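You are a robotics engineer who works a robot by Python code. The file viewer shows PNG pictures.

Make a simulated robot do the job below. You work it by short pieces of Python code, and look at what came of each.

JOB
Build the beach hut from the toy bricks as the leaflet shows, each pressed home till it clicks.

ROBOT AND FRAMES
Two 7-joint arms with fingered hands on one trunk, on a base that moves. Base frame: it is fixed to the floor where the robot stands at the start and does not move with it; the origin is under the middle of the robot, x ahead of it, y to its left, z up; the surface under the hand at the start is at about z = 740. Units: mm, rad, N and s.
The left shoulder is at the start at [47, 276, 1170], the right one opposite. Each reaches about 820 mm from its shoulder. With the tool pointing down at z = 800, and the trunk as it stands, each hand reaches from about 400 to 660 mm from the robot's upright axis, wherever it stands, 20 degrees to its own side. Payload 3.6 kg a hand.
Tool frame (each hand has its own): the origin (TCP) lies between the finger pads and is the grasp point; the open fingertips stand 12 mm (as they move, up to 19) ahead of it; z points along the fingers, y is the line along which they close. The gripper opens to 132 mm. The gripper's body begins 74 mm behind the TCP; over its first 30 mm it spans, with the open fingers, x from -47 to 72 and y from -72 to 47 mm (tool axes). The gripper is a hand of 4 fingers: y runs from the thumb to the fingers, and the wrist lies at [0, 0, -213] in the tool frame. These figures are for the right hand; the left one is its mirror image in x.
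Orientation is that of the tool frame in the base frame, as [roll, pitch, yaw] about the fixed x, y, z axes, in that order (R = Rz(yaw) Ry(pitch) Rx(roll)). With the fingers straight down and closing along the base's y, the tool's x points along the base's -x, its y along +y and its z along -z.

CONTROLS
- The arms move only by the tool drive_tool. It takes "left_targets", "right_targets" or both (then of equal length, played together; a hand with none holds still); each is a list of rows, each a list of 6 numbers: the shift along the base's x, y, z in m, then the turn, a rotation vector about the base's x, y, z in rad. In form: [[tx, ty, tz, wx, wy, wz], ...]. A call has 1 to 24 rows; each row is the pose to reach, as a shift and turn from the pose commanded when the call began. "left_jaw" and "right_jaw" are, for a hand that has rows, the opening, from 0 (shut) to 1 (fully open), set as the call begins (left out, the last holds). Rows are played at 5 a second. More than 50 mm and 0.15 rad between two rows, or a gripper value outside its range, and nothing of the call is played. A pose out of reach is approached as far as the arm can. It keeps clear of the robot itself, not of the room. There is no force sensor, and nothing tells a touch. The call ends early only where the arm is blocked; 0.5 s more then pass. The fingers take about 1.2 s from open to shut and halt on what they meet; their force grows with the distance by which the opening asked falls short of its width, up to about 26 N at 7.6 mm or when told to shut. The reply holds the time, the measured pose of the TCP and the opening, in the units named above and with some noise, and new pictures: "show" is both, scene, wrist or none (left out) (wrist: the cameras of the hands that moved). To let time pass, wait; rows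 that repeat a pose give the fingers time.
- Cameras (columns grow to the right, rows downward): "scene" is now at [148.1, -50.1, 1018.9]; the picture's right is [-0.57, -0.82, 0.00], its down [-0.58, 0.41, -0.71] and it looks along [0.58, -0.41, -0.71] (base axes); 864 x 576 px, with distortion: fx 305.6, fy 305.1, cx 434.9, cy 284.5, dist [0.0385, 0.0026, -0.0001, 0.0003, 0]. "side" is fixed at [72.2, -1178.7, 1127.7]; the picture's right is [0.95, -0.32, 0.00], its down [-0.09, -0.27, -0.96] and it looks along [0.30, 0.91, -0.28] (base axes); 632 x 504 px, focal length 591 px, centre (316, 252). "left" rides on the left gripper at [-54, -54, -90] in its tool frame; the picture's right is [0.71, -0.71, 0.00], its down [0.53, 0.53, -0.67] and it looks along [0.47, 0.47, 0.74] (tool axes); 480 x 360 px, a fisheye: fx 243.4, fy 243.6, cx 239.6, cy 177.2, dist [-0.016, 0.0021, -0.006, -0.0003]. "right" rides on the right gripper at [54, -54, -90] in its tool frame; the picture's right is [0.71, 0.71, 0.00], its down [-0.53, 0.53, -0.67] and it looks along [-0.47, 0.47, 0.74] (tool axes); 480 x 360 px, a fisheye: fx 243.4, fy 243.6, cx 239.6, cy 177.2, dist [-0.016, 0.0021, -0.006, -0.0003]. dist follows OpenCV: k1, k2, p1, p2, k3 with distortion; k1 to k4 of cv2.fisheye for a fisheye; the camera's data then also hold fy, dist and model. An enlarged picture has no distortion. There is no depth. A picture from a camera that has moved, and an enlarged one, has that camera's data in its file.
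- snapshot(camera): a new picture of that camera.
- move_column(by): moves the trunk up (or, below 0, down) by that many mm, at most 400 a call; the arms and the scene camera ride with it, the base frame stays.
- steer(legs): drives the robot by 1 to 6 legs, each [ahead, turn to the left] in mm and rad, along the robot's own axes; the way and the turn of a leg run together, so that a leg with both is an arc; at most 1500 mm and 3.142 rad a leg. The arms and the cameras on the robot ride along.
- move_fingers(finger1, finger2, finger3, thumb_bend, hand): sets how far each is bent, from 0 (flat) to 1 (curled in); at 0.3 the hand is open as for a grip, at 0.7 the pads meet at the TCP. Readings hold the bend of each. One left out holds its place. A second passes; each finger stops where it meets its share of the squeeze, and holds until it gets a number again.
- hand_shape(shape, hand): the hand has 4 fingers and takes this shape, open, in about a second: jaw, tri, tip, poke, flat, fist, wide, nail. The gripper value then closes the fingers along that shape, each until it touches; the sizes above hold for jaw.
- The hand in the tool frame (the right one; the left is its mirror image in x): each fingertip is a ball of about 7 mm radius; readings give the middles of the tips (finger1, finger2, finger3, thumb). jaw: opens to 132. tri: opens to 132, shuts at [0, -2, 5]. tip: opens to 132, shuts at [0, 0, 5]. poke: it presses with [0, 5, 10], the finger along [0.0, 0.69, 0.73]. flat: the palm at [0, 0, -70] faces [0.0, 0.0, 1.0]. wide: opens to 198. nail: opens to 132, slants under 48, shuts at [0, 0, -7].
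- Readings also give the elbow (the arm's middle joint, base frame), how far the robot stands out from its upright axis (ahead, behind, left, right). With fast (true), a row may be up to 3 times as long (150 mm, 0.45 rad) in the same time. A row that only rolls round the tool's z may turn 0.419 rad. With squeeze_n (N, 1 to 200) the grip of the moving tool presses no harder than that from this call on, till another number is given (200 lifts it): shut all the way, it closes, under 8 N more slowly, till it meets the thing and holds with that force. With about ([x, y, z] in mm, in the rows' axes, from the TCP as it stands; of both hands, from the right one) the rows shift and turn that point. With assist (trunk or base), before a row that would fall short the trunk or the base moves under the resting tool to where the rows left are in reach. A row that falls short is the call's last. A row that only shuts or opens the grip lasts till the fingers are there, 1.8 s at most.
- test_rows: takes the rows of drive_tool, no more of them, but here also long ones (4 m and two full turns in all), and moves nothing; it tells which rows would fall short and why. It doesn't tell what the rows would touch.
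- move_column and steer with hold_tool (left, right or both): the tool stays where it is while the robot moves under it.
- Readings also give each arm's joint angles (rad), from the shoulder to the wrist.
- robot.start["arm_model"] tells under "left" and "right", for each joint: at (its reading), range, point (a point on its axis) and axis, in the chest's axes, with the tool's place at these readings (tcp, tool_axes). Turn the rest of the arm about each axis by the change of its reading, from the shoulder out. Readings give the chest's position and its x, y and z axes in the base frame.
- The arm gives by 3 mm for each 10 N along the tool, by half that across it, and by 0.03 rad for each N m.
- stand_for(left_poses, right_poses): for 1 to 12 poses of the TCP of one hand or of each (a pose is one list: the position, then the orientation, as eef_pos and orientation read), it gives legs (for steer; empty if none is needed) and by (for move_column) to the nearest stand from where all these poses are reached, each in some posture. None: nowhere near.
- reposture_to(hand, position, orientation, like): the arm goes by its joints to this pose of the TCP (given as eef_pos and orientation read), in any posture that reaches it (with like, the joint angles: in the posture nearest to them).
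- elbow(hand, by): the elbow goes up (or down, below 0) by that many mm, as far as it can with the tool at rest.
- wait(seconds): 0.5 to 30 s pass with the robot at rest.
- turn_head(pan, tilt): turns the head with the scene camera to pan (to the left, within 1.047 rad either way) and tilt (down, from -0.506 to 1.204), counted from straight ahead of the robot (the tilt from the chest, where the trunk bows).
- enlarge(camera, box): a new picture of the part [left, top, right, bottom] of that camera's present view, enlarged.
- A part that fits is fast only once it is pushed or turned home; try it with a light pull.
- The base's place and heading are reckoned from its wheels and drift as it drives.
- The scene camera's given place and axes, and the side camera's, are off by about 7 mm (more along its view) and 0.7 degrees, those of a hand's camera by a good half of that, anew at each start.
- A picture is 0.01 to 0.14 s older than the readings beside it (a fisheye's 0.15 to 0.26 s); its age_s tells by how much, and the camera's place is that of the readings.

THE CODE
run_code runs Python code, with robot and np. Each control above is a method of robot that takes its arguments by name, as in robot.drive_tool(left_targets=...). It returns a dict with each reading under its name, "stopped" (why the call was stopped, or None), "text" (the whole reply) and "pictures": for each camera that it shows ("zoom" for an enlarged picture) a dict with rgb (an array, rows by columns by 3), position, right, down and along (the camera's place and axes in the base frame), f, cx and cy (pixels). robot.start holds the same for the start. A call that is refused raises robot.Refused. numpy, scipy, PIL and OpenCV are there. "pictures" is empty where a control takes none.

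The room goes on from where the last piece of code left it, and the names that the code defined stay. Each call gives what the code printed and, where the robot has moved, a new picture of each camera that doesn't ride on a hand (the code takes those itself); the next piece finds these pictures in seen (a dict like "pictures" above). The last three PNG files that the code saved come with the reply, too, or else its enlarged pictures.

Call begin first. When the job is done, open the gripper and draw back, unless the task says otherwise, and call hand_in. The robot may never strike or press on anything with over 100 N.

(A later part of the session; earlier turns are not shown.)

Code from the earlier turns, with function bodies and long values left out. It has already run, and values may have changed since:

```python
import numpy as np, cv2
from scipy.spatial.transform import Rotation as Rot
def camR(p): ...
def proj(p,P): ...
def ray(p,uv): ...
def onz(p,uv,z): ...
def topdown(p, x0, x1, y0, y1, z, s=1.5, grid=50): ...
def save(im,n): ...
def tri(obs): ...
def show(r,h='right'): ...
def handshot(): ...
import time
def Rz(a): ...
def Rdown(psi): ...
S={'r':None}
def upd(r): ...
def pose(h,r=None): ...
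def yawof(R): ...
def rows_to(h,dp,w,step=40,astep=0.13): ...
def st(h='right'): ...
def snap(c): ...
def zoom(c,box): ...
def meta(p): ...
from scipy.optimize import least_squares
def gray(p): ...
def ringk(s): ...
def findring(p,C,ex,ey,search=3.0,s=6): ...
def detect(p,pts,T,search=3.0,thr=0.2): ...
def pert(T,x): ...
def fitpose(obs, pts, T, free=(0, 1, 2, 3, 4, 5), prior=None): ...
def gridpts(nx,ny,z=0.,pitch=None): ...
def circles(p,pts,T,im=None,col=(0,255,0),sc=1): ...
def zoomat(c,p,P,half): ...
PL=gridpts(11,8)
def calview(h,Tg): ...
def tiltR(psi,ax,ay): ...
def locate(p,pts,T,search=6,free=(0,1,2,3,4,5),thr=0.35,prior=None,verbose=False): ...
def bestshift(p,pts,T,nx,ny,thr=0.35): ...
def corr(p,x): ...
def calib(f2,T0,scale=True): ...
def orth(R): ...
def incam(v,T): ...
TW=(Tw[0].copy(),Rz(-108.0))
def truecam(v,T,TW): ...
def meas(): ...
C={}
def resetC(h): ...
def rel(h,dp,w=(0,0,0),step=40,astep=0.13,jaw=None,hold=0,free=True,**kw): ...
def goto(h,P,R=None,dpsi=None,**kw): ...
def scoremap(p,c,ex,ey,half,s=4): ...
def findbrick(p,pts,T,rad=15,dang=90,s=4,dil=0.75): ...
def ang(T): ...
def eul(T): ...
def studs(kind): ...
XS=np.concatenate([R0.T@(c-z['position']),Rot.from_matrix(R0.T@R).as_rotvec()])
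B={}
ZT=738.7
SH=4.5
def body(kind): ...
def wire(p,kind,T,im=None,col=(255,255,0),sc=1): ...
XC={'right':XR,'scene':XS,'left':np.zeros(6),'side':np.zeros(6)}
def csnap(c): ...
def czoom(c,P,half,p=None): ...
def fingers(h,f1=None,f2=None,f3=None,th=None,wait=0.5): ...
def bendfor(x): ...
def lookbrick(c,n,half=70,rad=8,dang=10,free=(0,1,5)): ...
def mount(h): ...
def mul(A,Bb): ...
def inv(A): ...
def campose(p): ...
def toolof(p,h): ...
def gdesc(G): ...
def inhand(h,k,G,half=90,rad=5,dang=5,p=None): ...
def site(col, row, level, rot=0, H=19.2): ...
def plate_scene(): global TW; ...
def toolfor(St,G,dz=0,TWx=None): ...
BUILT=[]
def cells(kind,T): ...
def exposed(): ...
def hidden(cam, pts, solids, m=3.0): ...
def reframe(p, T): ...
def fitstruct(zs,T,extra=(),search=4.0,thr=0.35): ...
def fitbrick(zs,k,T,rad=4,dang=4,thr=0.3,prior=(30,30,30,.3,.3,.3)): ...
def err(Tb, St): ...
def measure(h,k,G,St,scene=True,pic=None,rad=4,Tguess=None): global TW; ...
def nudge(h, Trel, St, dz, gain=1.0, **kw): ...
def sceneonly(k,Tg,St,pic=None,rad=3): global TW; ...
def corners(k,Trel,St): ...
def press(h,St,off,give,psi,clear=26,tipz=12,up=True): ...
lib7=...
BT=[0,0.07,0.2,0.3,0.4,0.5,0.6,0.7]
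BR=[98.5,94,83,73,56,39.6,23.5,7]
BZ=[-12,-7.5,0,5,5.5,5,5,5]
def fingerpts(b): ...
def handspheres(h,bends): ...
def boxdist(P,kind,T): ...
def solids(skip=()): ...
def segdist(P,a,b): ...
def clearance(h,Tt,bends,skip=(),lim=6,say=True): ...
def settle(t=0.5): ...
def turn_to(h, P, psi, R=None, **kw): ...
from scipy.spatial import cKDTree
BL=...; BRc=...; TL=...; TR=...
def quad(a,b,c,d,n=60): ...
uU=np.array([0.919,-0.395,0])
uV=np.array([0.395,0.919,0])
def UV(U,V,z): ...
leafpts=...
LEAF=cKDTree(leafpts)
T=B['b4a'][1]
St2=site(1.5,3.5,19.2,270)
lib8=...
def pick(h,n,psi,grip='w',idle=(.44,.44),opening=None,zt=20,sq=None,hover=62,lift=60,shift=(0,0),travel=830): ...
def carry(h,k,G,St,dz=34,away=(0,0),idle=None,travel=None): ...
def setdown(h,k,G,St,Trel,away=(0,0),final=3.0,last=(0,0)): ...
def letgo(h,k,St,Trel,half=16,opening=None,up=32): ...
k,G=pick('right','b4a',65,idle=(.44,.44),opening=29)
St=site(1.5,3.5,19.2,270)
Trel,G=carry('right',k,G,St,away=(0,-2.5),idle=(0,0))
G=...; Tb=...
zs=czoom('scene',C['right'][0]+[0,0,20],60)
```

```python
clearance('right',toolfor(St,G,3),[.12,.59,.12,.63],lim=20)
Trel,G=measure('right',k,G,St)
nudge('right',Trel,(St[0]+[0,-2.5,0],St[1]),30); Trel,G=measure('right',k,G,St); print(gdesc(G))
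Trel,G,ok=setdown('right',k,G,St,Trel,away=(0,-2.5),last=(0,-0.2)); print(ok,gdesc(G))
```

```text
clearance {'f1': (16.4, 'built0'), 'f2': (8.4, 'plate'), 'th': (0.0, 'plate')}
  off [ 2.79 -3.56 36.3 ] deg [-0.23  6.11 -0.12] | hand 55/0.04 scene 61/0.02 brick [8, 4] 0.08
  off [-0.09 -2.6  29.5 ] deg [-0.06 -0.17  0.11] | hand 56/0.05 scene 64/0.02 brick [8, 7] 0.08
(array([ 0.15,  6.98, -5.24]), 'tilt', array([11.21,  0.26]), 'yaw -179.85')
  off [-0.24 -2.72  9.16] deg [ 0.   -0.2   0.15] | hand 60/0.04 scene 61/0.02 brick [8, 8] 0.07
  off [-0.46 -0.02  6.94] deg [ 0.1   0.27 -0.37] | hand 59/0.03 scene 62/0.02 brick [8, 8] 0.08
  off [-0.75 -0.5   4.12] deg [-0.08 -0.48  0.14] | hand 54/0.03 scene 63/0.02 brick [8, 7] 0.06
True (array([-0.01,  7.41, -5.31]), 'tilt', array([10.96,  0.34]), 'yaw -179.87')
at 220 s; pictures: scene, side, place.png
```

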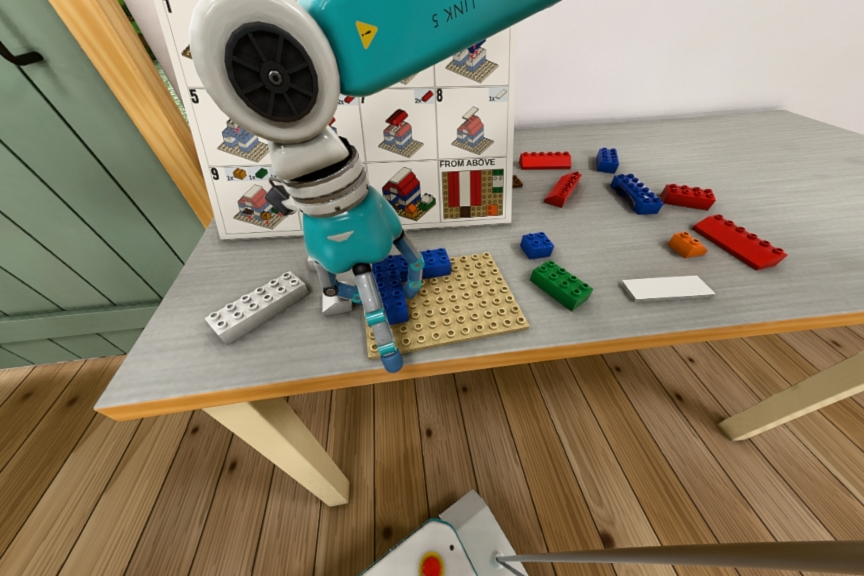

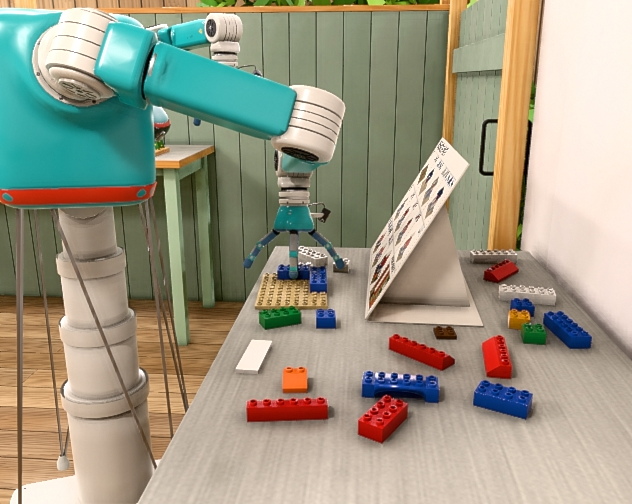

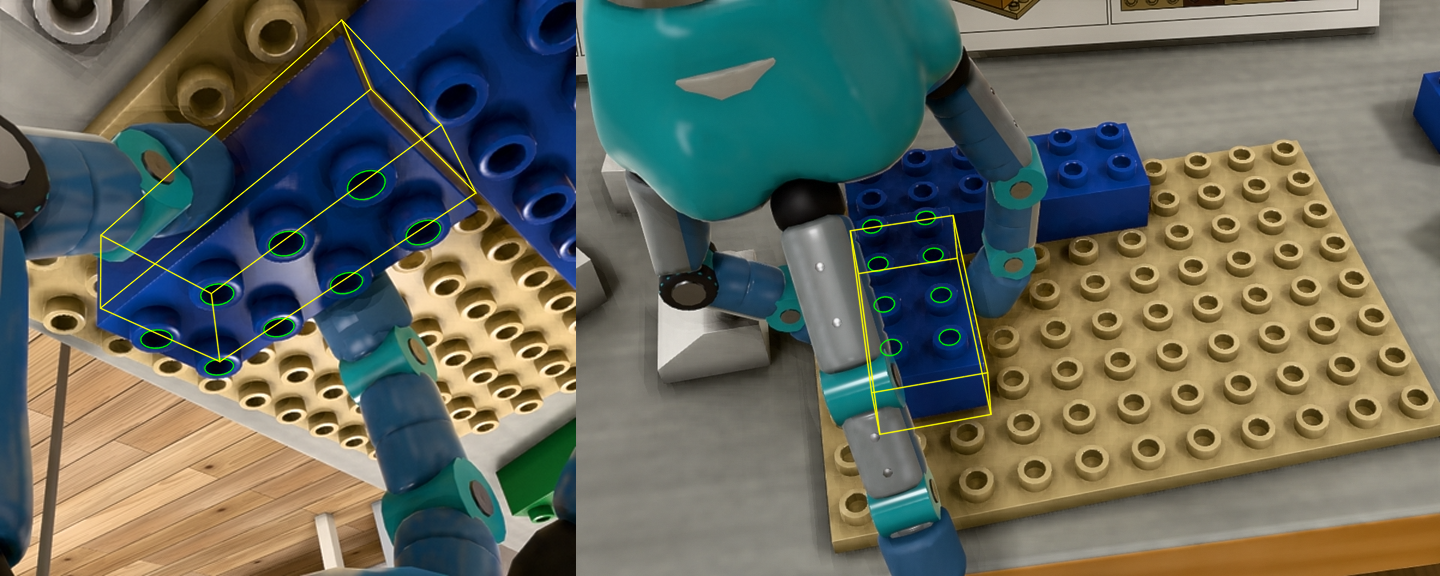

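```python
nudge('right',Trel,St,2.6,free=False,step=3); Trel,G=measure('right',k,G,St)
r=fingers('right',None,0.55,None,0.61); show(r)
rel('right',[0,0,32],step=8); settle()
Trel,_=measure('right',k,None,St,Tguess=Trel,pic='place.png'); print('  corners',corners(k,Trel,St))
```

```text
off [-0.    0.02  3.58] deg [-0.22  0.47 -0.  ] | hand 53/0.03 scene 64/0.02 brick [8, 7] 0.05
fingers 88.4 [0.02, 0.55, 0.05, 0.55] [[97.6, -0.5, -11.5], [0.1, 30.6, 6.0], [-96.6, -0.3, -10.7], [-0.1, -28.6, 4.2]]
  off [ 0.1  -0.03  3.56] deg [-0.27  0.3  -0.05] | hand 102/0.06 scene 67/0.02 brick [8, 5] 0.07
  corners {'LB': 3.49, 'RB': 3.4, 'LF': 3.71, 'RF': 3.63}
at 225 s; pictures: scene, side, place.png
```

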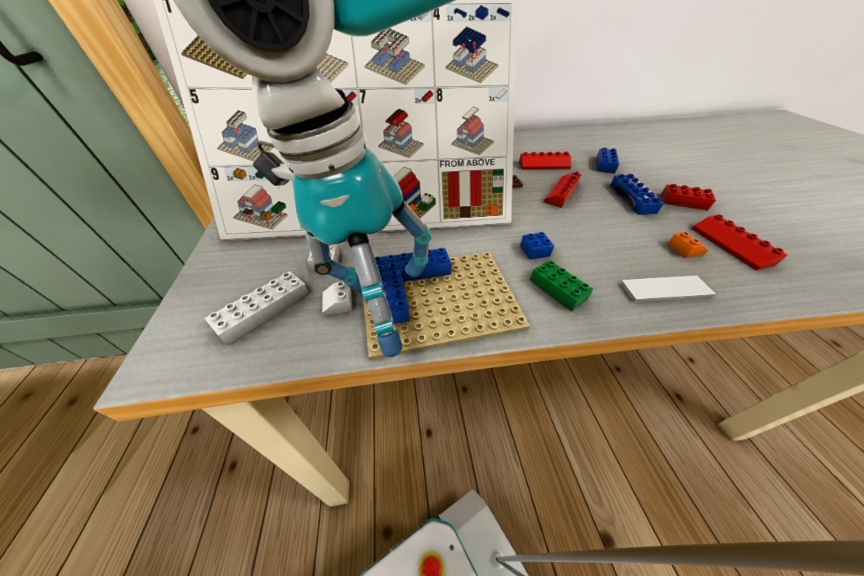

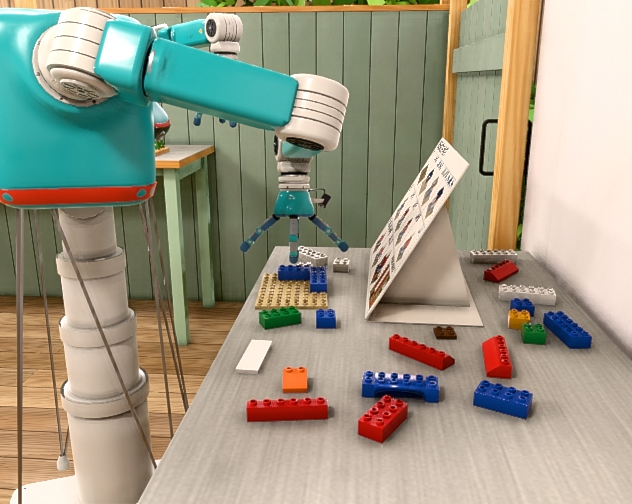

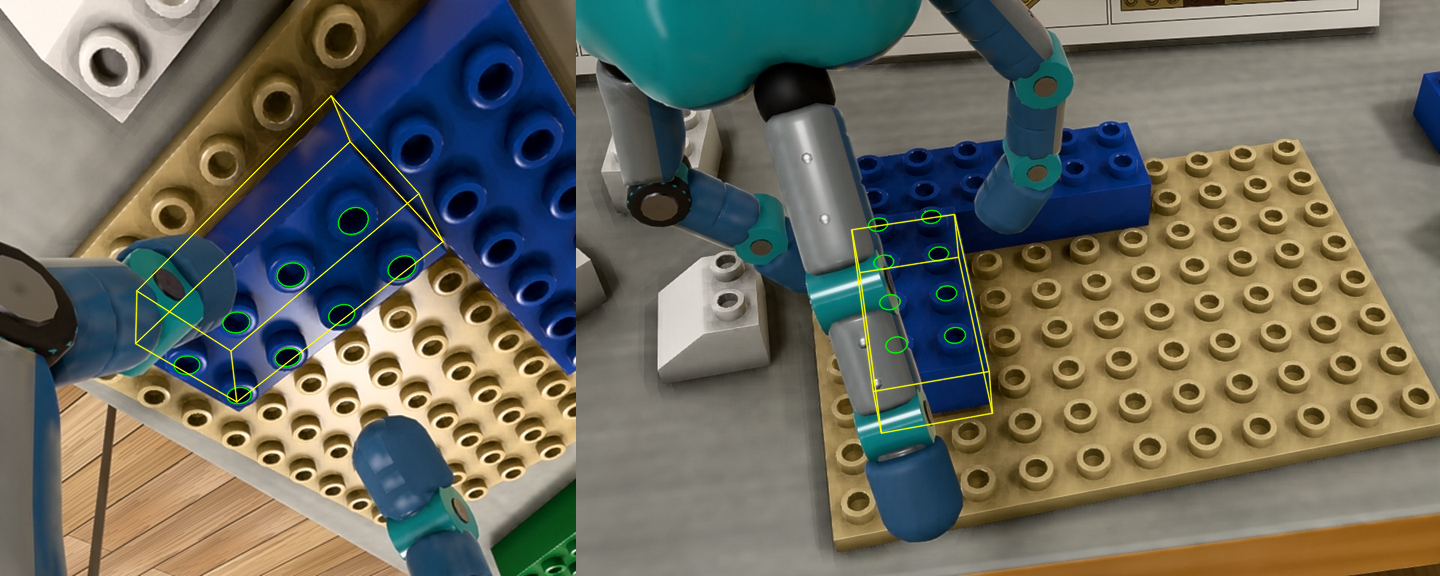

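```python
lib9 = r'''
def seatfit(vs,k,St,Tg):
    # the brick is on its studs: only its height and tilt are free
    pts=studs(k); u=np.array([0,0,-23.7 if k[0]!='p' else -10.9]); P2=pts-u
    d,w=err(Tg,St); T=(St[0]+u+[0,0,d[2]],Tg[1])
    for s_ in (4.5,2.0,1.2):
        obs=[(v,detect(v,P2,T,s_,0.35)) for v in vs]
        if sum(len(d) for v,d in obs)<2: return None,0,9
        T,e=fitpose(obs,P2,T,free=(2,3,4),prior=(9,9,9,.2,.2,.2))
    return (T[0]-T[1]@u,T[1]),[len(d) for v,d in obs],float(np.median(e))
def seat(k,St,Tg,pic=None):
    global TW
    z=czoom('scene',(TW[0]+mul(TW,St)[0])/2,78)
    Ts,ns,es=fitstruct([z],TW,[(k,St)])
    TW=(Ts[0]*[1,1,0]+[0,0,TW[0][2]],Rz(ang(Ts))); v=reframe(z,Ts)
    T,n,e=seatfit([v],k,St,Tg)
    if T is None: print('  brick not seen'); save(v['rgb'],'seat.png'); return Tg,None
    c=corners(k,T,St); print('  corners',c,'| scene',ns,'brick',n,'%.2f'%e,'plate',TW[0][:2].round(1),round(ang(TW),2))
    if pic: save(wire(v,k,St,circles(v,studs(k),T)),pic)
    return T,c
def shut(h):
    if S['r'][h+'_shape']!='jaw':
        upd(robot.hand_shape(shape='jaw',hand=h))
    rel(h,[0,0,0],jaw=0,squeeze_n=200)
def home(h,k,St,Trel,psi,plan=None,give=16,tol=0.3,tries=4,clear=38):
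    ax=St[1][:2,0]; L=int(k[1])*8
    if plan is None: plan=[(0,0)] if k[1]!='6' else [tuple(ax*22),tuple(-ax*22)]
    for off in plan: press(h,St,np.round(off,1),give,psi,clear=clear,tipz=13.5)
    for i in range(tries+1):
        settle(); Trel,c=seat(k,St,Trel if i or not plan else (St[0]+[0,0,1.],St[1]),pic='seat.png')
        if c is None or max(c.values())<tol or i==tries: break
        q=gridpts(int(k[1]),2)[[0,1,-2,-1]]; dz=((Trel[0]+q@Trel[1].T)-(St[0]+q@St[1].T))[:,2]
        gx=(dz[2]+dz[3]-dz[0]-dz[1])/2; gy=(dz[1]+dz[3]-dz[0]-dz[2])/2
        o=np.array([np.clip(gx/0.5,-1,1)*max(L-24,3),np.clip(gy/0.3,-1,1)*3,0])
        if k[0]=='s': o[1]+=5
        press(h,St,np.round((St[1]@o)[:2],1),give,psi,clear=clear,tipz=13.5)
    return Trel,c
'''
open('lib9.py','w').write(lib9); exec(lib9)
goto('right',mul(TW,St)[0]+[0,0,55],Rdown(130),step=15)
shut('right'); show(S['r'])
Trel,c=home('right',k,St,Trel,72)
```

```text
jaw 0.0 [0.69, 0.68, 0.69, 0.7] [[6.7, -0.4, 6.6], [0.0, 7.0, 7.2], [-7.2, 0.2, 7.4], [0.0, -7.0, 7.5]]
  press [0 0] give [ 0.1  0.6 16. ] tcp over studs 13.5
  corners {'LB': 0.23, 'RB': 0.51, 'LF': 0.16, 'RF': 0.43} | scene 70 brick [6] 0.02 plate [ 359.  -169.7] -107.98
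  press [2.7 1.2] give [ 1.5  1.5 15.3] tcp over studs 12.8
  corners {'LB': 0.15, 'RB': 0.18, 'LF': 0.06, 'RF': 0.09} | scene 72 brick [6] 0.03 plate [ 358.3 -169.9] -107.91
at 245 s; pictures: scene, side, seat.png
```

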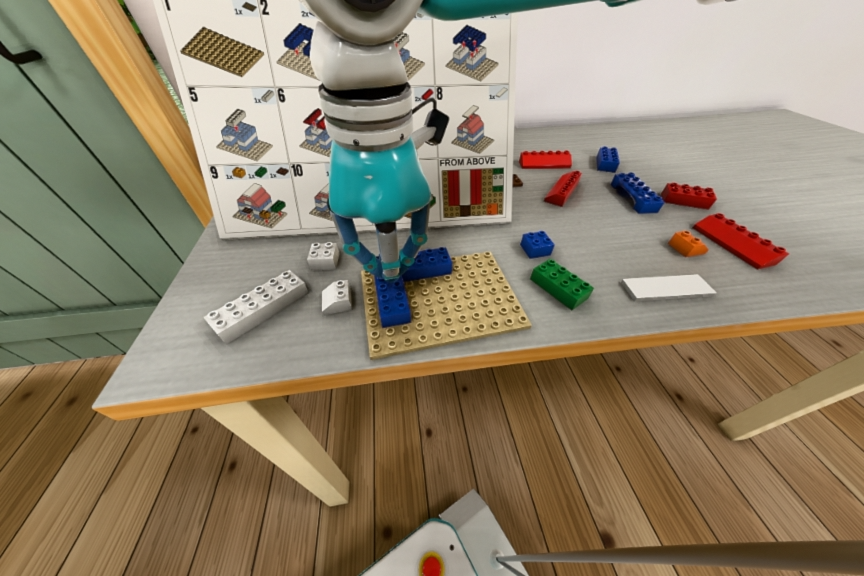

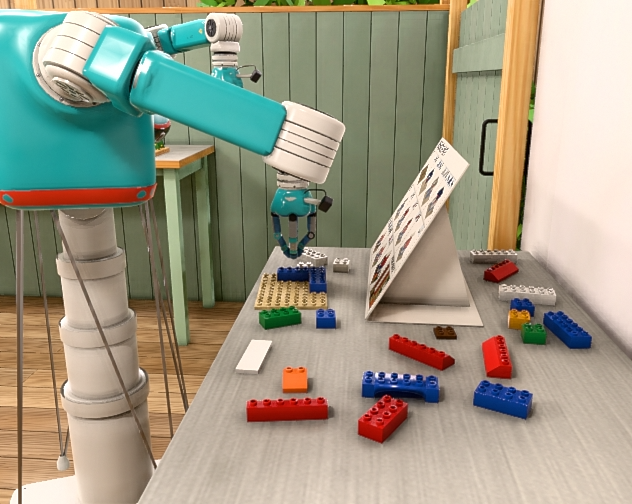

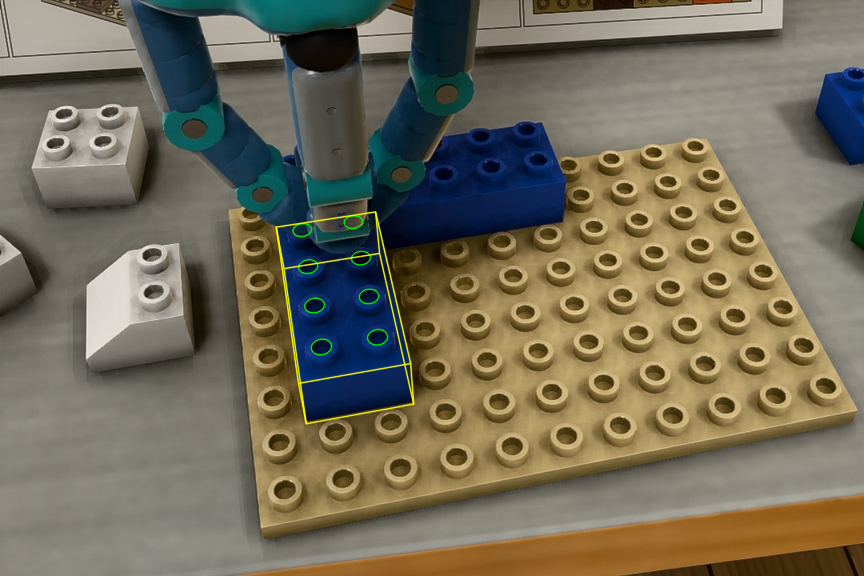

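```python
BUILT.append((k,St)); del_=None
goto('right',[330,-250,880],step=30)
sd=snap('side')
obs=[]
for n in ['red4','b4b','arch','g4','b2a','rc','rb','w2']:
    kk,T=B[n]; z=zoomat('side',sd,T[0],50); pts=studs(kk)
    T2,scv=findbrick(z,pts,T,rad=30,dang=3); d=detect(z,pts,T2,search=2.5,thr=0.2)
    print(n,round(scv,2),len(d),(T2[0]-T[0]).round(1))
    if scv>0.3: obs.append((z,T[0]+pts[[x[0] for x in d]]@T[1].T,np.array([x[1] for x in d])))
def rs(x): return np.concatenate([(proj(corr(z,x),P)-uv).ravel() for z,P,uv in obs])
s=least_squares(rs,np.zeros(6),loss='cauchy',f_scale=1.0,x_scale=[1,1,1,.001,.001,.001]); print(s.x[:3],np.degrees(s.x[3:]),np.median(np.abs(s.fun)))
XC['side']=s.x; sd=corr(sd,s.x)
for n,uv in dict(b6b=(567,320),g2=(534,325),y2=(519,311),b2b=(523,300),w6b=(528,289),rd=(503,264),w6c=(494,251)).items():
    P=onz(sd,np.array(uv,float),762.4); print(n,P.round(0),'UV',(P@uU).round(0),(P@uV).round(0))
z=corr(zoom('side',[450,240,600,360]),XC['side'])
save(topdown(z,600,950,-600,0,762.4,2),'a.png')
```

```text
red4 0.72 8 [1.2 3.8 0. ]
b4b 0.62 8 [1.2 2.4 0. ]
arch 0.63 12 [1.6 2.6 0. ]
g4 0.72 8 [2.8 2.5 0. ]
b2a 0.68 4 [2.7 1.  0. ]
rc 0.55 6 [1.3 4.1 0. ]
rb 0.68 6 [1.9 2.4 0. ]
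w2 0.68 4 [3.8 2.6 0. ]
[ 3.83685229  2.38086803 -3.51473088] [ 0.0937337  -0.33740162 -0.05715226] 0.5238698996945459
b6b [ 717. -487.  762.] UV 851.0 -164.0
g2 [ 655. -487.  762.] UV 794.0 -189.0
y2 [ 669. -431.  762.] UV 785.0 -132.0
b2b [ 707. -391.  762.] UV 804.0 -80.0
w6b [ 750. -347.  762.] UV 826.0 -22.0
rd [ 797. -204.  762.] UV 813.0 127.0
w6c [ 836. -116.  762.] UV 814.0 223.0
at 247 s; pictures: scene, side, a.png
```

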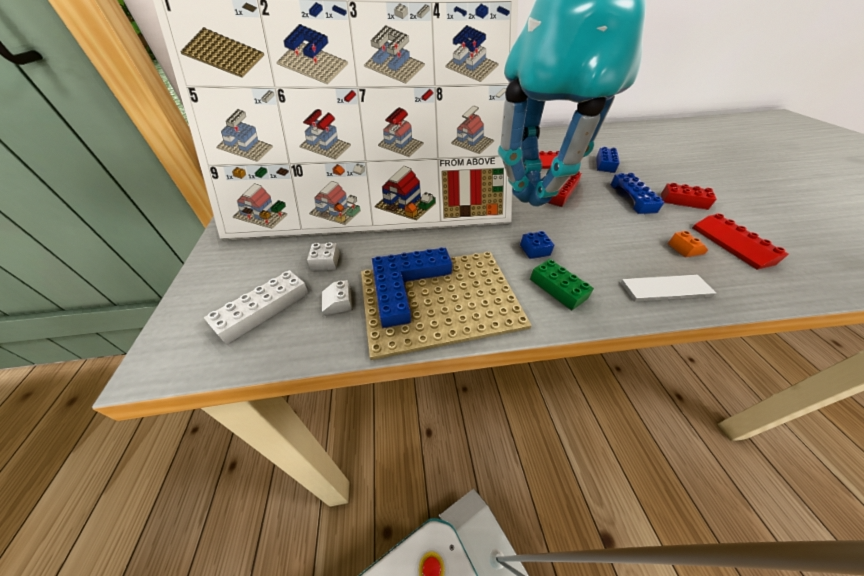

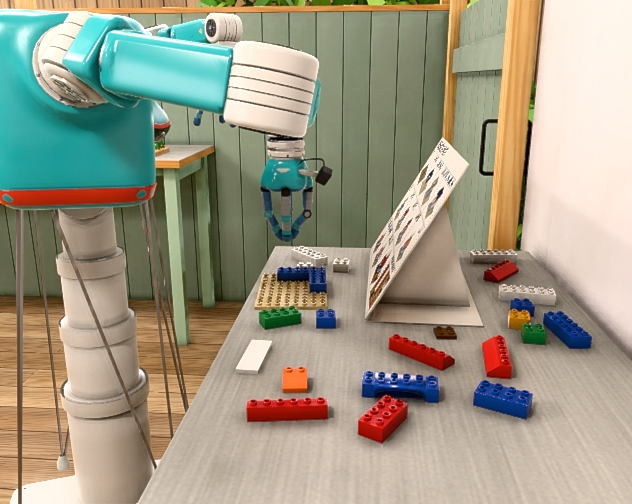

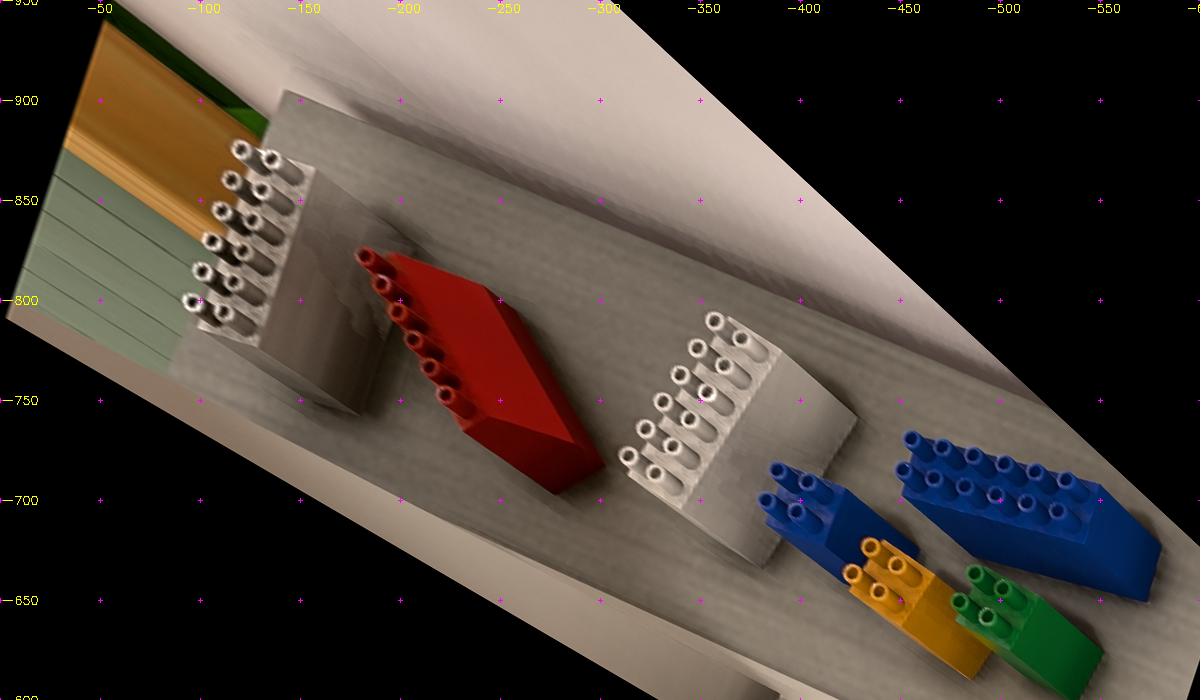

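```python
guess={'b6b':('b6',715,-491,75),'g2':('b2',653,-491,-25),'y2':('b2',666,-437,-35),'b2b':('b2',705,-394,-20),'w6b':('b6',751,-342,-33),'rd':('s6',788,-210,-150+180+0),'w6c':('b6',835,-116,-18)}
for n,(kk,x_,y_,a_) in guess.items():
    if n=='rd': a_=30   # slope falls towards -y(brick)
    P=np.array([x_,y_,762.4]); z=czoom('side',P,50,sd); pts=studs(kk)
    T,scv=findbrick(z,pts,(P,Rz(a_)),rad=14,dang=15); d=detect(z,pts,T,search=2,thr=0.2)
    T,e=fitpose([(z,d)],pts,T,free=(0,1,5)); B[n]=(kk,T)
    print(n,round(scv,2),len(d),T[0].round(1),round(ang(T),1),'UV',(T[0]@uU).round(0),(T[0]@uV).round(0),'angle in table',round(ang(T)+23.3,1))
for n,(kk,T) in B.items(): print(n,'UV',(T[0]@uU).round(0),(T[0]@uV).round(0),round(ang(T)+23.3,1))
z=corr(zoom('side',[400,110,620,340]),XC['side']); im=z['rgb'].copy()
for n in guess: wire(z,B[n][0],B[n][1],im)
save(im,'a.png')
for uv in [(275,247),(520,248),(631,376),(136,503),(481,325),(365,319),(469,305)]:
    P=onz(sd,np.array(uv,float),ZT); print(uv,(P@uU).round(0),(P@uV).round(0))
save(zoom('side',[0,150,260,504])['rgb'],'b.png')
r=upd(robot.turn_head(pan=0,tilt=1.2)); print(r['stands out'])
```

```text
b6b 0.62 12 [ 712.8 -492.1  762.4] 75.2 UV 849.0 -171.0 angle in table 98.5
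g2 0.72 4 [ 652.7 -490.5  762.4] -28.5 UV 794.0 -193.0 angle in table -5.2
y2 0.7 4 [ 665.6 -437.2  762.4] -34.2 UV 784.0 -139.0 angle in table -10.9
b2b 0.62 4 [ 704.8 -393.3  762.4] -20.5 UV 803.0 -83.0 angle in table 2.8
w6b 0.69 12 [ 751.7 -342.4  762.4] -32.7 UV 826.0 -18.0 angle in table -9.4
rd 0.69 6 [ 791.5 -209.4  762.4] 30.0 UV 810.0 120.0 angle in table 53.3
w6c 0.68 12 [ 834.7 -116.1  762.4] -17.7 UV 813.0 223.0 angle in table 5.6
b2a UV 470.0 -162.0 5.3
g4 UV 395.0 -163.0 28.4
arch UV 581.0 -375.0 -3.7
b4b UV 706.0 -395.0 -25.5
red4 UV 559.0 -451.0 60.8
w6a UV 407.0 187.0 -49.3
w2 UV 483.0 127.0 -3.1
ra UV 617.0 -265.0 139.1
rb UV 721.0 -275.0 -95.9
rc UV 444.0 -435.0 189.0
or UV 446.0 -370.0 6.1
ws UV 407.0 106.0 185.8
br UV 660.0 -188.0 3.7
tile UV 376.0 -291.0 87.3
b6b UV 849.0 -171.0 98.5
g2 UV 794.0 -193.0 -5.2
y2 UV 784.0 -139.0 -10.9
b2b UV 803.0 -83.0 2.8
w6b UV 826.0 -18.0 -9.4
rd UV 810.0 120.0 53.3
w6c UV 813.0 223.0 5.6
(275, 247) 314.0 296.0
(520, 248) 899.0 338.0
(631, 376) 897.0 -299.0
(136, 503) 322.0 -602.0
(481, 325) 725.0 -140.0
(365, 319) 535.0 -131.0
(469, 305) 719.0 -50.0
[412.0, 250.0, 617.0, 585.0]
at 248 s; pictures: scene, side, a.png, b.png
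```

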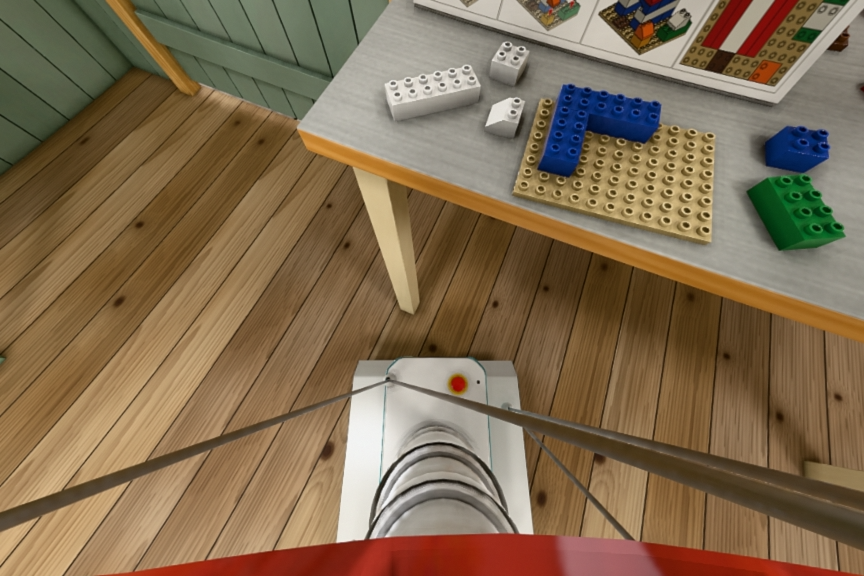

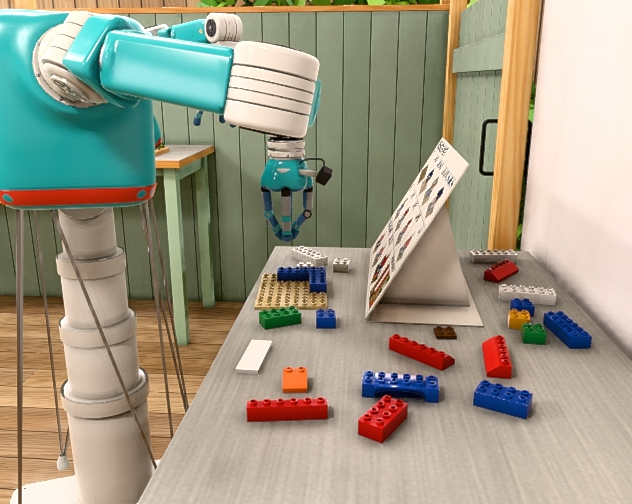

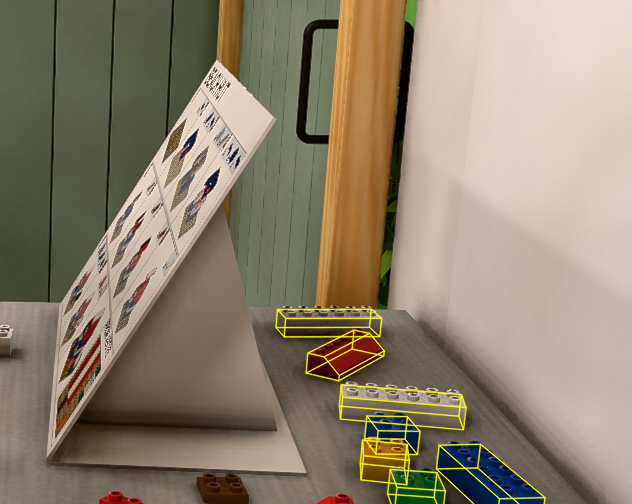

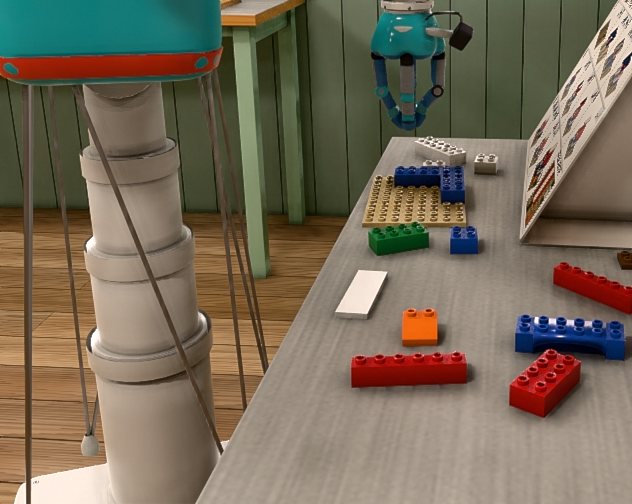

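```python
lib10 = r'''
AM=robot.start['arm_model']
def fk(h,q,chest):
    m=AM[h]; R=np.eye(3); t=np.zeros(3); pts=[]; axes=[]
    for i in range(7):
        p=np.array(m['point'][i]); a=np.array(m['axis'][i]); a=a/np.linalg.norm(a)
        pts.append(t+R@p); axes.append(R@a)
        Ri=Rot.from_rotvec(a*(q[i]-m['at'][i])).as_matrix()
        t=t+R@(p-Ri@p); R=R@Ri
    Tt=(t+R@np.array(m['tcp']),R@orth(np.array(m['tool_axes']).T))
    return mul(chest,Tt),chest[0]+np.array(pts)@chest[1].T,np.array(axes)@chest[1].T
def chestof(r=None):
    r=r or S['r']; return (np.array(r['chest position'],float),orth(np.array(r['chest axes']).T))
'''
open('lib10.py','w').write(lib10); exec(lib10)
def chk():
    r=S['r']; Tt,P,A=fk('right',r['right_joint angles'],chestof()); print((Tt[0]-pose('right')[0]).round(1),P[3].round(0),r['right_elbow'],r['chest position'],r['chest axes'][0],r['trunk travel left (down, up)'],r['stands out'])
chk()
for by in (100,100,-200):
    r=upd(robot.move_column(by=by)); chk(); st()
resetC('right'); resetC('left')
```

```text
[-1.7 -0.8  0.9] [ 236. -524. 1117.] [236.7, -521.1, 1117.5] [7.0, -0.6, 1146.9] [0.9996, 0.0, -0.0295] [-425.0, 251.0] [412.0, 250.0, 617.0, 585.0]
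[-0.8  0.   2.2] [ 224. -519. 1175.] [225.5, -519.0, 1177.7] [2.2, -0.1, 1246.9] [1.0, 0.0, -0.0076] [-525.0, 151.0] [411.0, 250.0, 615.0, 587.0]
right t 250.3 p [ 329.9 -249.8  979.1] psi 72.1 z [-0.002  0.    -1.   ] w 0.0 q [0.84, 1.087, -0.916, 2.295, -1.822, 1.66, 1.609] el [225.5, -519.0, 1177.7]
[0.2 1.2 1.3] [ 220. -515. 1257.] [221.9, -515.5, 1258.7] [2.6, 0.5, 1346.2] [1.0, 0.0, -0.0015] [-625.0, 51.0] [411.0, 250.0, 614.0, 585.0]
right t 252.2 p [ 329.5 -250.7 1078.3] psi 72.1 z [-0.002  0.    -1.   ] w 0.0 q [0.773, 1.045, -0.841, 2.288, -1.845, 1.723, 1.59] el [221.9, -515.5, 1258.7]
[-1.   1.4  1.8] [ 220. -514. 1051.] [219.9, -515.4, 1048.6] [6.1, 0.6, 1148.6] [0.9996, 0.0, -0.029] [-425.0, 251.0] [411.0, 250.0, 615.0, 586.0]
right t 255.1 p [ 329.8 -250.9  881.5] psi 72.1 z [ 0.003  0.001 -1.   ] w 0.0 q [0.761, 1.037, -0.792, 2.309, -1.855, 1.756, 1.595] el [219.9, -515.4, 1048.6]
at 255 s; pictures: scene, side
```

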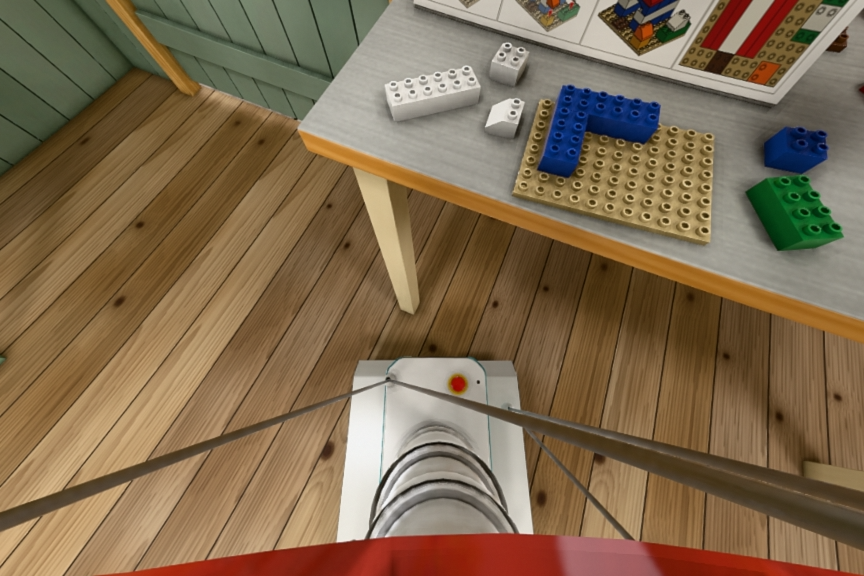

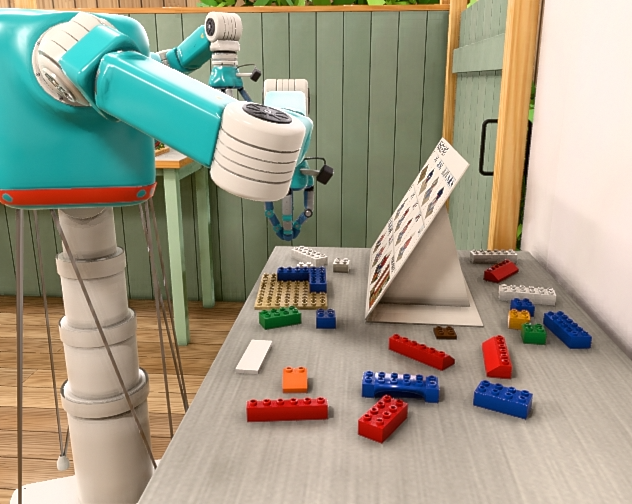

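```python
lib11 = r'''
WALL=905.
def ik(h,Tt,chest,q0,ez=None,wez=0.02):
    rg=np.array(AM[h]['range']); q=np.clip(np.array(q0,float),rg[:,0],rg[:,1])
    for it in range(40):
        T,P,A=fk(h,q,chest)
        e=np.r_[Tt[0]-T[0],200*Rot.from_matrix(Tt[1]@T[1].T).as_rotvec()]
        J=np.r_[np.cross(A,T[0]-P).T,200*A.T]
        if ez is not None:
            Je=np.cross(A,P[3]-P)[:,2]; Je[3:]=0
            e=np.r_[e,wez*5*(ez-P[3][2])]; J=np.r_[J,wez*5*Je[None]]
        dq=np.linalg.solve(J.T@J+25*np.eye(7),J.T@e); dq*=min(1,0.4/max(np.abs(dq).max(),1e-9))
        q=np.clip(q+dq,rg[:,0]+.03,rg[:,1]-.03)
        if np.abs(dq).max()<2e-3: break
    T,P,A=fk(h,q,chest)
    return q,np.linalg.norm(np.r_[Tt[0]-T[0],200*Rot.from_matrix(Tt[1]@T[1].T).as_rotvec()]),P
def armclear(h,q,chest):
    T,P,A=fk(h,q,chest); out={}
    for name,a,b,r in [('upper',P[1],P[3],58),('elbow',P[3],P[3],85),('fore',P[3],P[5],55),('wrist',P[5],P[5],62),('hand',P[5],T[0]-90*T[1][:,2],48)]:
        W=np.linspace(a,b,10)
        out[name]=(round(float((LEAF.query(W)[0]-r).min())),round(float((WALL-W@uU-r).min())))
    return out
def stance(U,V,hd,cz):
    # heading in degrees to the left of the table's normal
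    a=np.degrees(np.arctan2(uU[1],uU[0]))+hd; pitch=np.interp(cz,[1147,1247,1346],[0.029,0.0076,0.0015])
    return (UV(U,V,cz)+Rz(a)@[4,0,0],Rz(a)@Rot.from_euler('y',pitch).as_matrix())
'''
open('lib11.py','w').write(lib11); exec(lib11)
def evalst(h,ch,n,psi,z=ZT+20,ezs=(1000,1075,1150,1225,1300,1400)):
    T=B[n][1]; o=[]
    q0=[1.3,1.0,-1.3,1.2,-1.7,1.3,0] 
    for ez in ezs:
        Tt=(np.array([*T[0][:2],z]),Rdown(psi))
        best=None
        for q7 in (-1.5,1.5):
            q0[6]=q7; q,e,P=ik(h,Tt,ch,q0,ez)
            if best is None or e<best[1]: best=(q,e,P)
        q,e,P=best
        if e<3:
            c=armclear(h,q,ch); o.append((int(P[3][2]),min(v[0] for v in c.values())))
    return sorted(set(o))
t0=time.time()
for stn in [(130,-300,60,1200),(130,-300,80,1200),(130,-200,80,1250),(130,-400,80,1200),(130,-100,85,1300),(130,50,85,1300),(130,150,85,1300),(130,150,85,1380)]:
    ch=stance(*stn); print(stn)
    for n in ['b6b','y2','b2b','w6b','rd','w6c']:
        o=evalst('right',ch,n,120)
        if o: print('   ',n,o)
print(time.time()-t0)
```

```text
(130, -300, 60, 1200)
    b6b [(1000, 57), (1075, 80), (1149, 80)]
    y2 [(1000, 22), (1075, 29), (1149, 30)]
    b2b [(1075, 9), (1149, 22)]
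(130, -300, 80, 1200)
    b6b [(1000, 74), (1075, 87), (1150, 92)]
    y2 [(1000, 26), (1075, 33), (1150, 36), (1224, 35)]
    b2b [(1000, 10), (1075, 28), (1149, 41)]
    w6b [(1000, -36), (1075, 13), (1149, 44)]
(130, -200, 80, 1250)
    b6b [(1000, 30), (1075, 64), (1150, 79), (1224, 85), (1233, 82), (1234, 82)]
    y2 [(1000, 2), (1075, 19), (1150, 28), (1225, 35), (1254, 36), (1255, 36)]
    b2b [(1000, -23), (1075, 8), (1150, 35), (1224, 48)]
    w6b [(1000, -49), (1075, 1), (1149, 46), (1221, 55)]
    rd [(1075, -19), (1149, 17)]
(130, -400, 80, 1200)
    b6b [(1000, 75), (1075, 90), (1149, 90)]
    y2 [(1000, 28), (1075, 35), (1149, 35)]
    b2b [(1000, -4), (1075, 21), (1149, 32)]
(130, -100, 85, 1300)
    b6b [(1075, 6), (1150, 48), (1223, 75)]
    y2 [(1075, -19), (1150, 8), (1225, 27)]
    b2b [(1075, -28), (1150, 15), (1224, 44), (1250, 48)]
    w6b [(1075, -19), (1150, 33), (1224, 60), (1239, 61), (1240, 61)]
    rd [(1075, -21), (1150, 26), (1220, 38), (1223, 37), (1225, 36)]
(130, 50, 85, 1300)
    b6b [(1149, 26)]
    y2 [(1075, -44), (1150, -15), (1224, 18)]
    b2b [(1075, -38), (1150, 0), (1224, 35)]
    w6b [(1075, -26), (1150, 16), (1224, 54)]
    rd [(1075, -27), (1150, 20), (1224, 45), (1246, 46), (1247, 46)]
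    w6c [(1075, -23), (1150, 25), (1224, 43), (1233, 40), (1235, 40)]
(130, 150, 85, 1300)
    y2 [(1075, -40), (1149, -16)]
    b2b [(1075, -38), (1149, -5)]
    w6b [(1075, -31), (1150, 8), (1223, 55)]
    rd [(1075, -35), (1150, 8), (1225, 41)]
    w6c [(1075, -28), (1150, 19), (1224, 44), (1245, 45), (1246, 45)]
(130, 150, 85, 1380)
    w6b [(1162, 15), (1186, 29)]
    rd [(1150, -1), (1224, 36), (1236, 39)]
    w6c [(1150, 3), (1224, 37), (1231, 37)]
8.896849632263184
at 255 s; pictures: none, as the robot has not moved
```

```python
r=upd(robot.turn_head(pan=-1.04,tilt=1.0)); p=corr(r['pictures']['scene'],XS)
r=upd(robot.move_column(by=100)); resetC('right'); resetC('left')
r=goto('right',[300,-330,1090],Rdown(100)); st(); print(armclear('right',r['right_joint angles'],chestof()))
r=upd(robot.turn_head(pan=-1.04,tilt=0.75)); p=corr(r['pictures']['scene'],XS)
save(topdown(p,-600,900,-1500,300,0,0.55,grid=200),'a.png')
print(r['stands out'],r['robot x, y, heading'])
```

```text
right t 260.0 p [ 300.7 -331.5 1090.8] psi 100.1 z [-0. -0. -1.] w 0.0 q [0.784, 1.485, -0.536, 2.398, -1.414, 1.691, 0.93] el [143.3, -575.0, 1266.4]
{'upper': (466, 486), 'elbow': (439, 459), 'fore': (360, 444), 'wrist': (353, 437), 'hand': (287, 451)}
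[412.0, 250.0, 614.0, 638.0] [2.3, 1.1, -0.001]
at 261 s; pictures: scene, side, a.png
```

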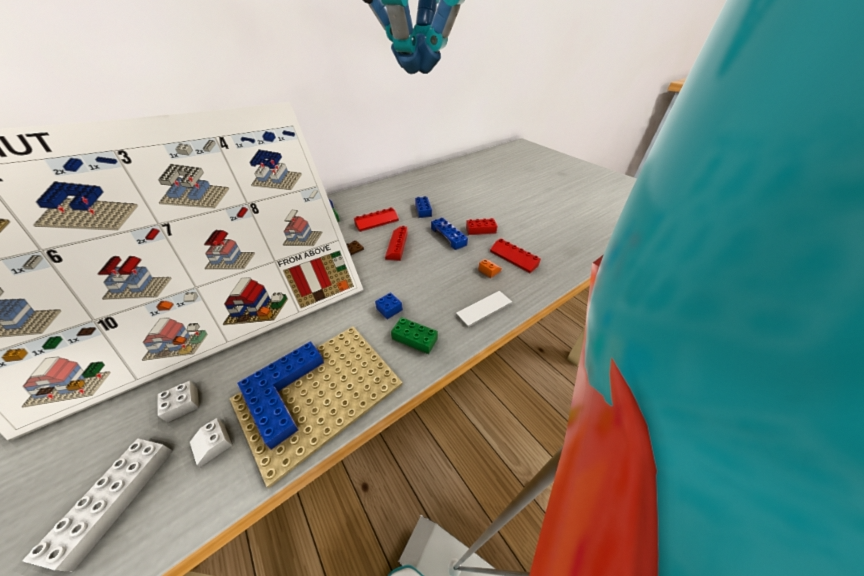

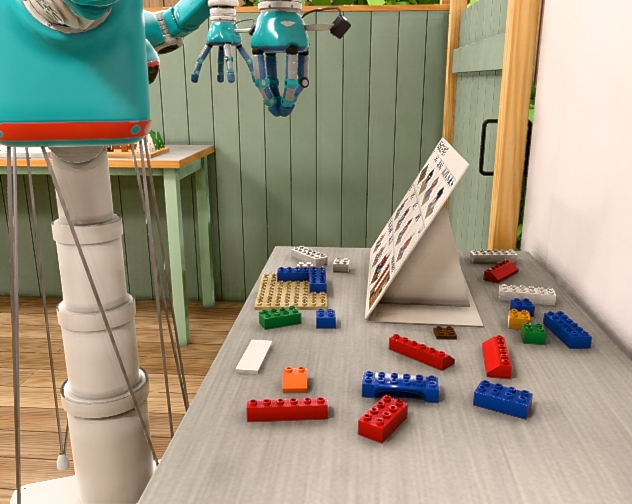

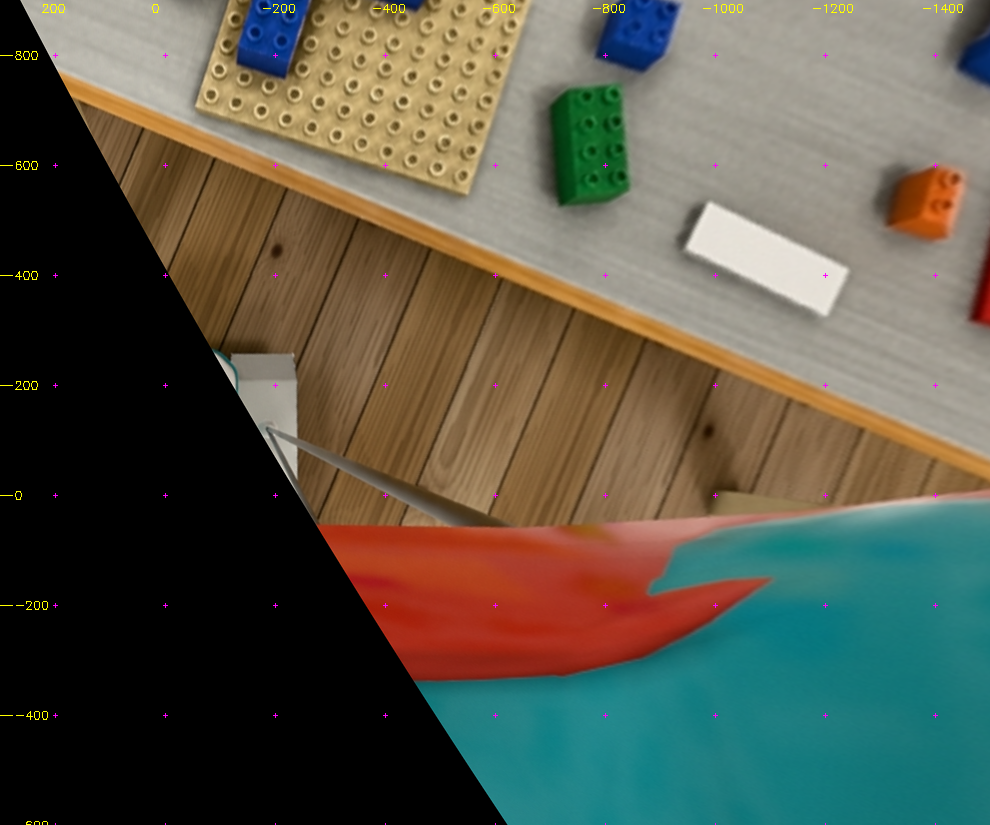

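```python
r=rel('right',[0,0,0],jaw=1.0)
r=goto('right',[300,-330,1090],Rdown(160)); r=goto('right',[300,-330,1090],Rdown(190)); settle()
p=csnap('right'); save(cv2.resize(p['rgb'],(960,720)),'b.png')
save(topdown(p,-1200,600,-1800,300,0,0.45,grid=200),'a.png')
r=goto('right',[300,-330,1090],Rdown(130))
```

```text
at 269 s; pictures: scene, side, b.png, a.png
```

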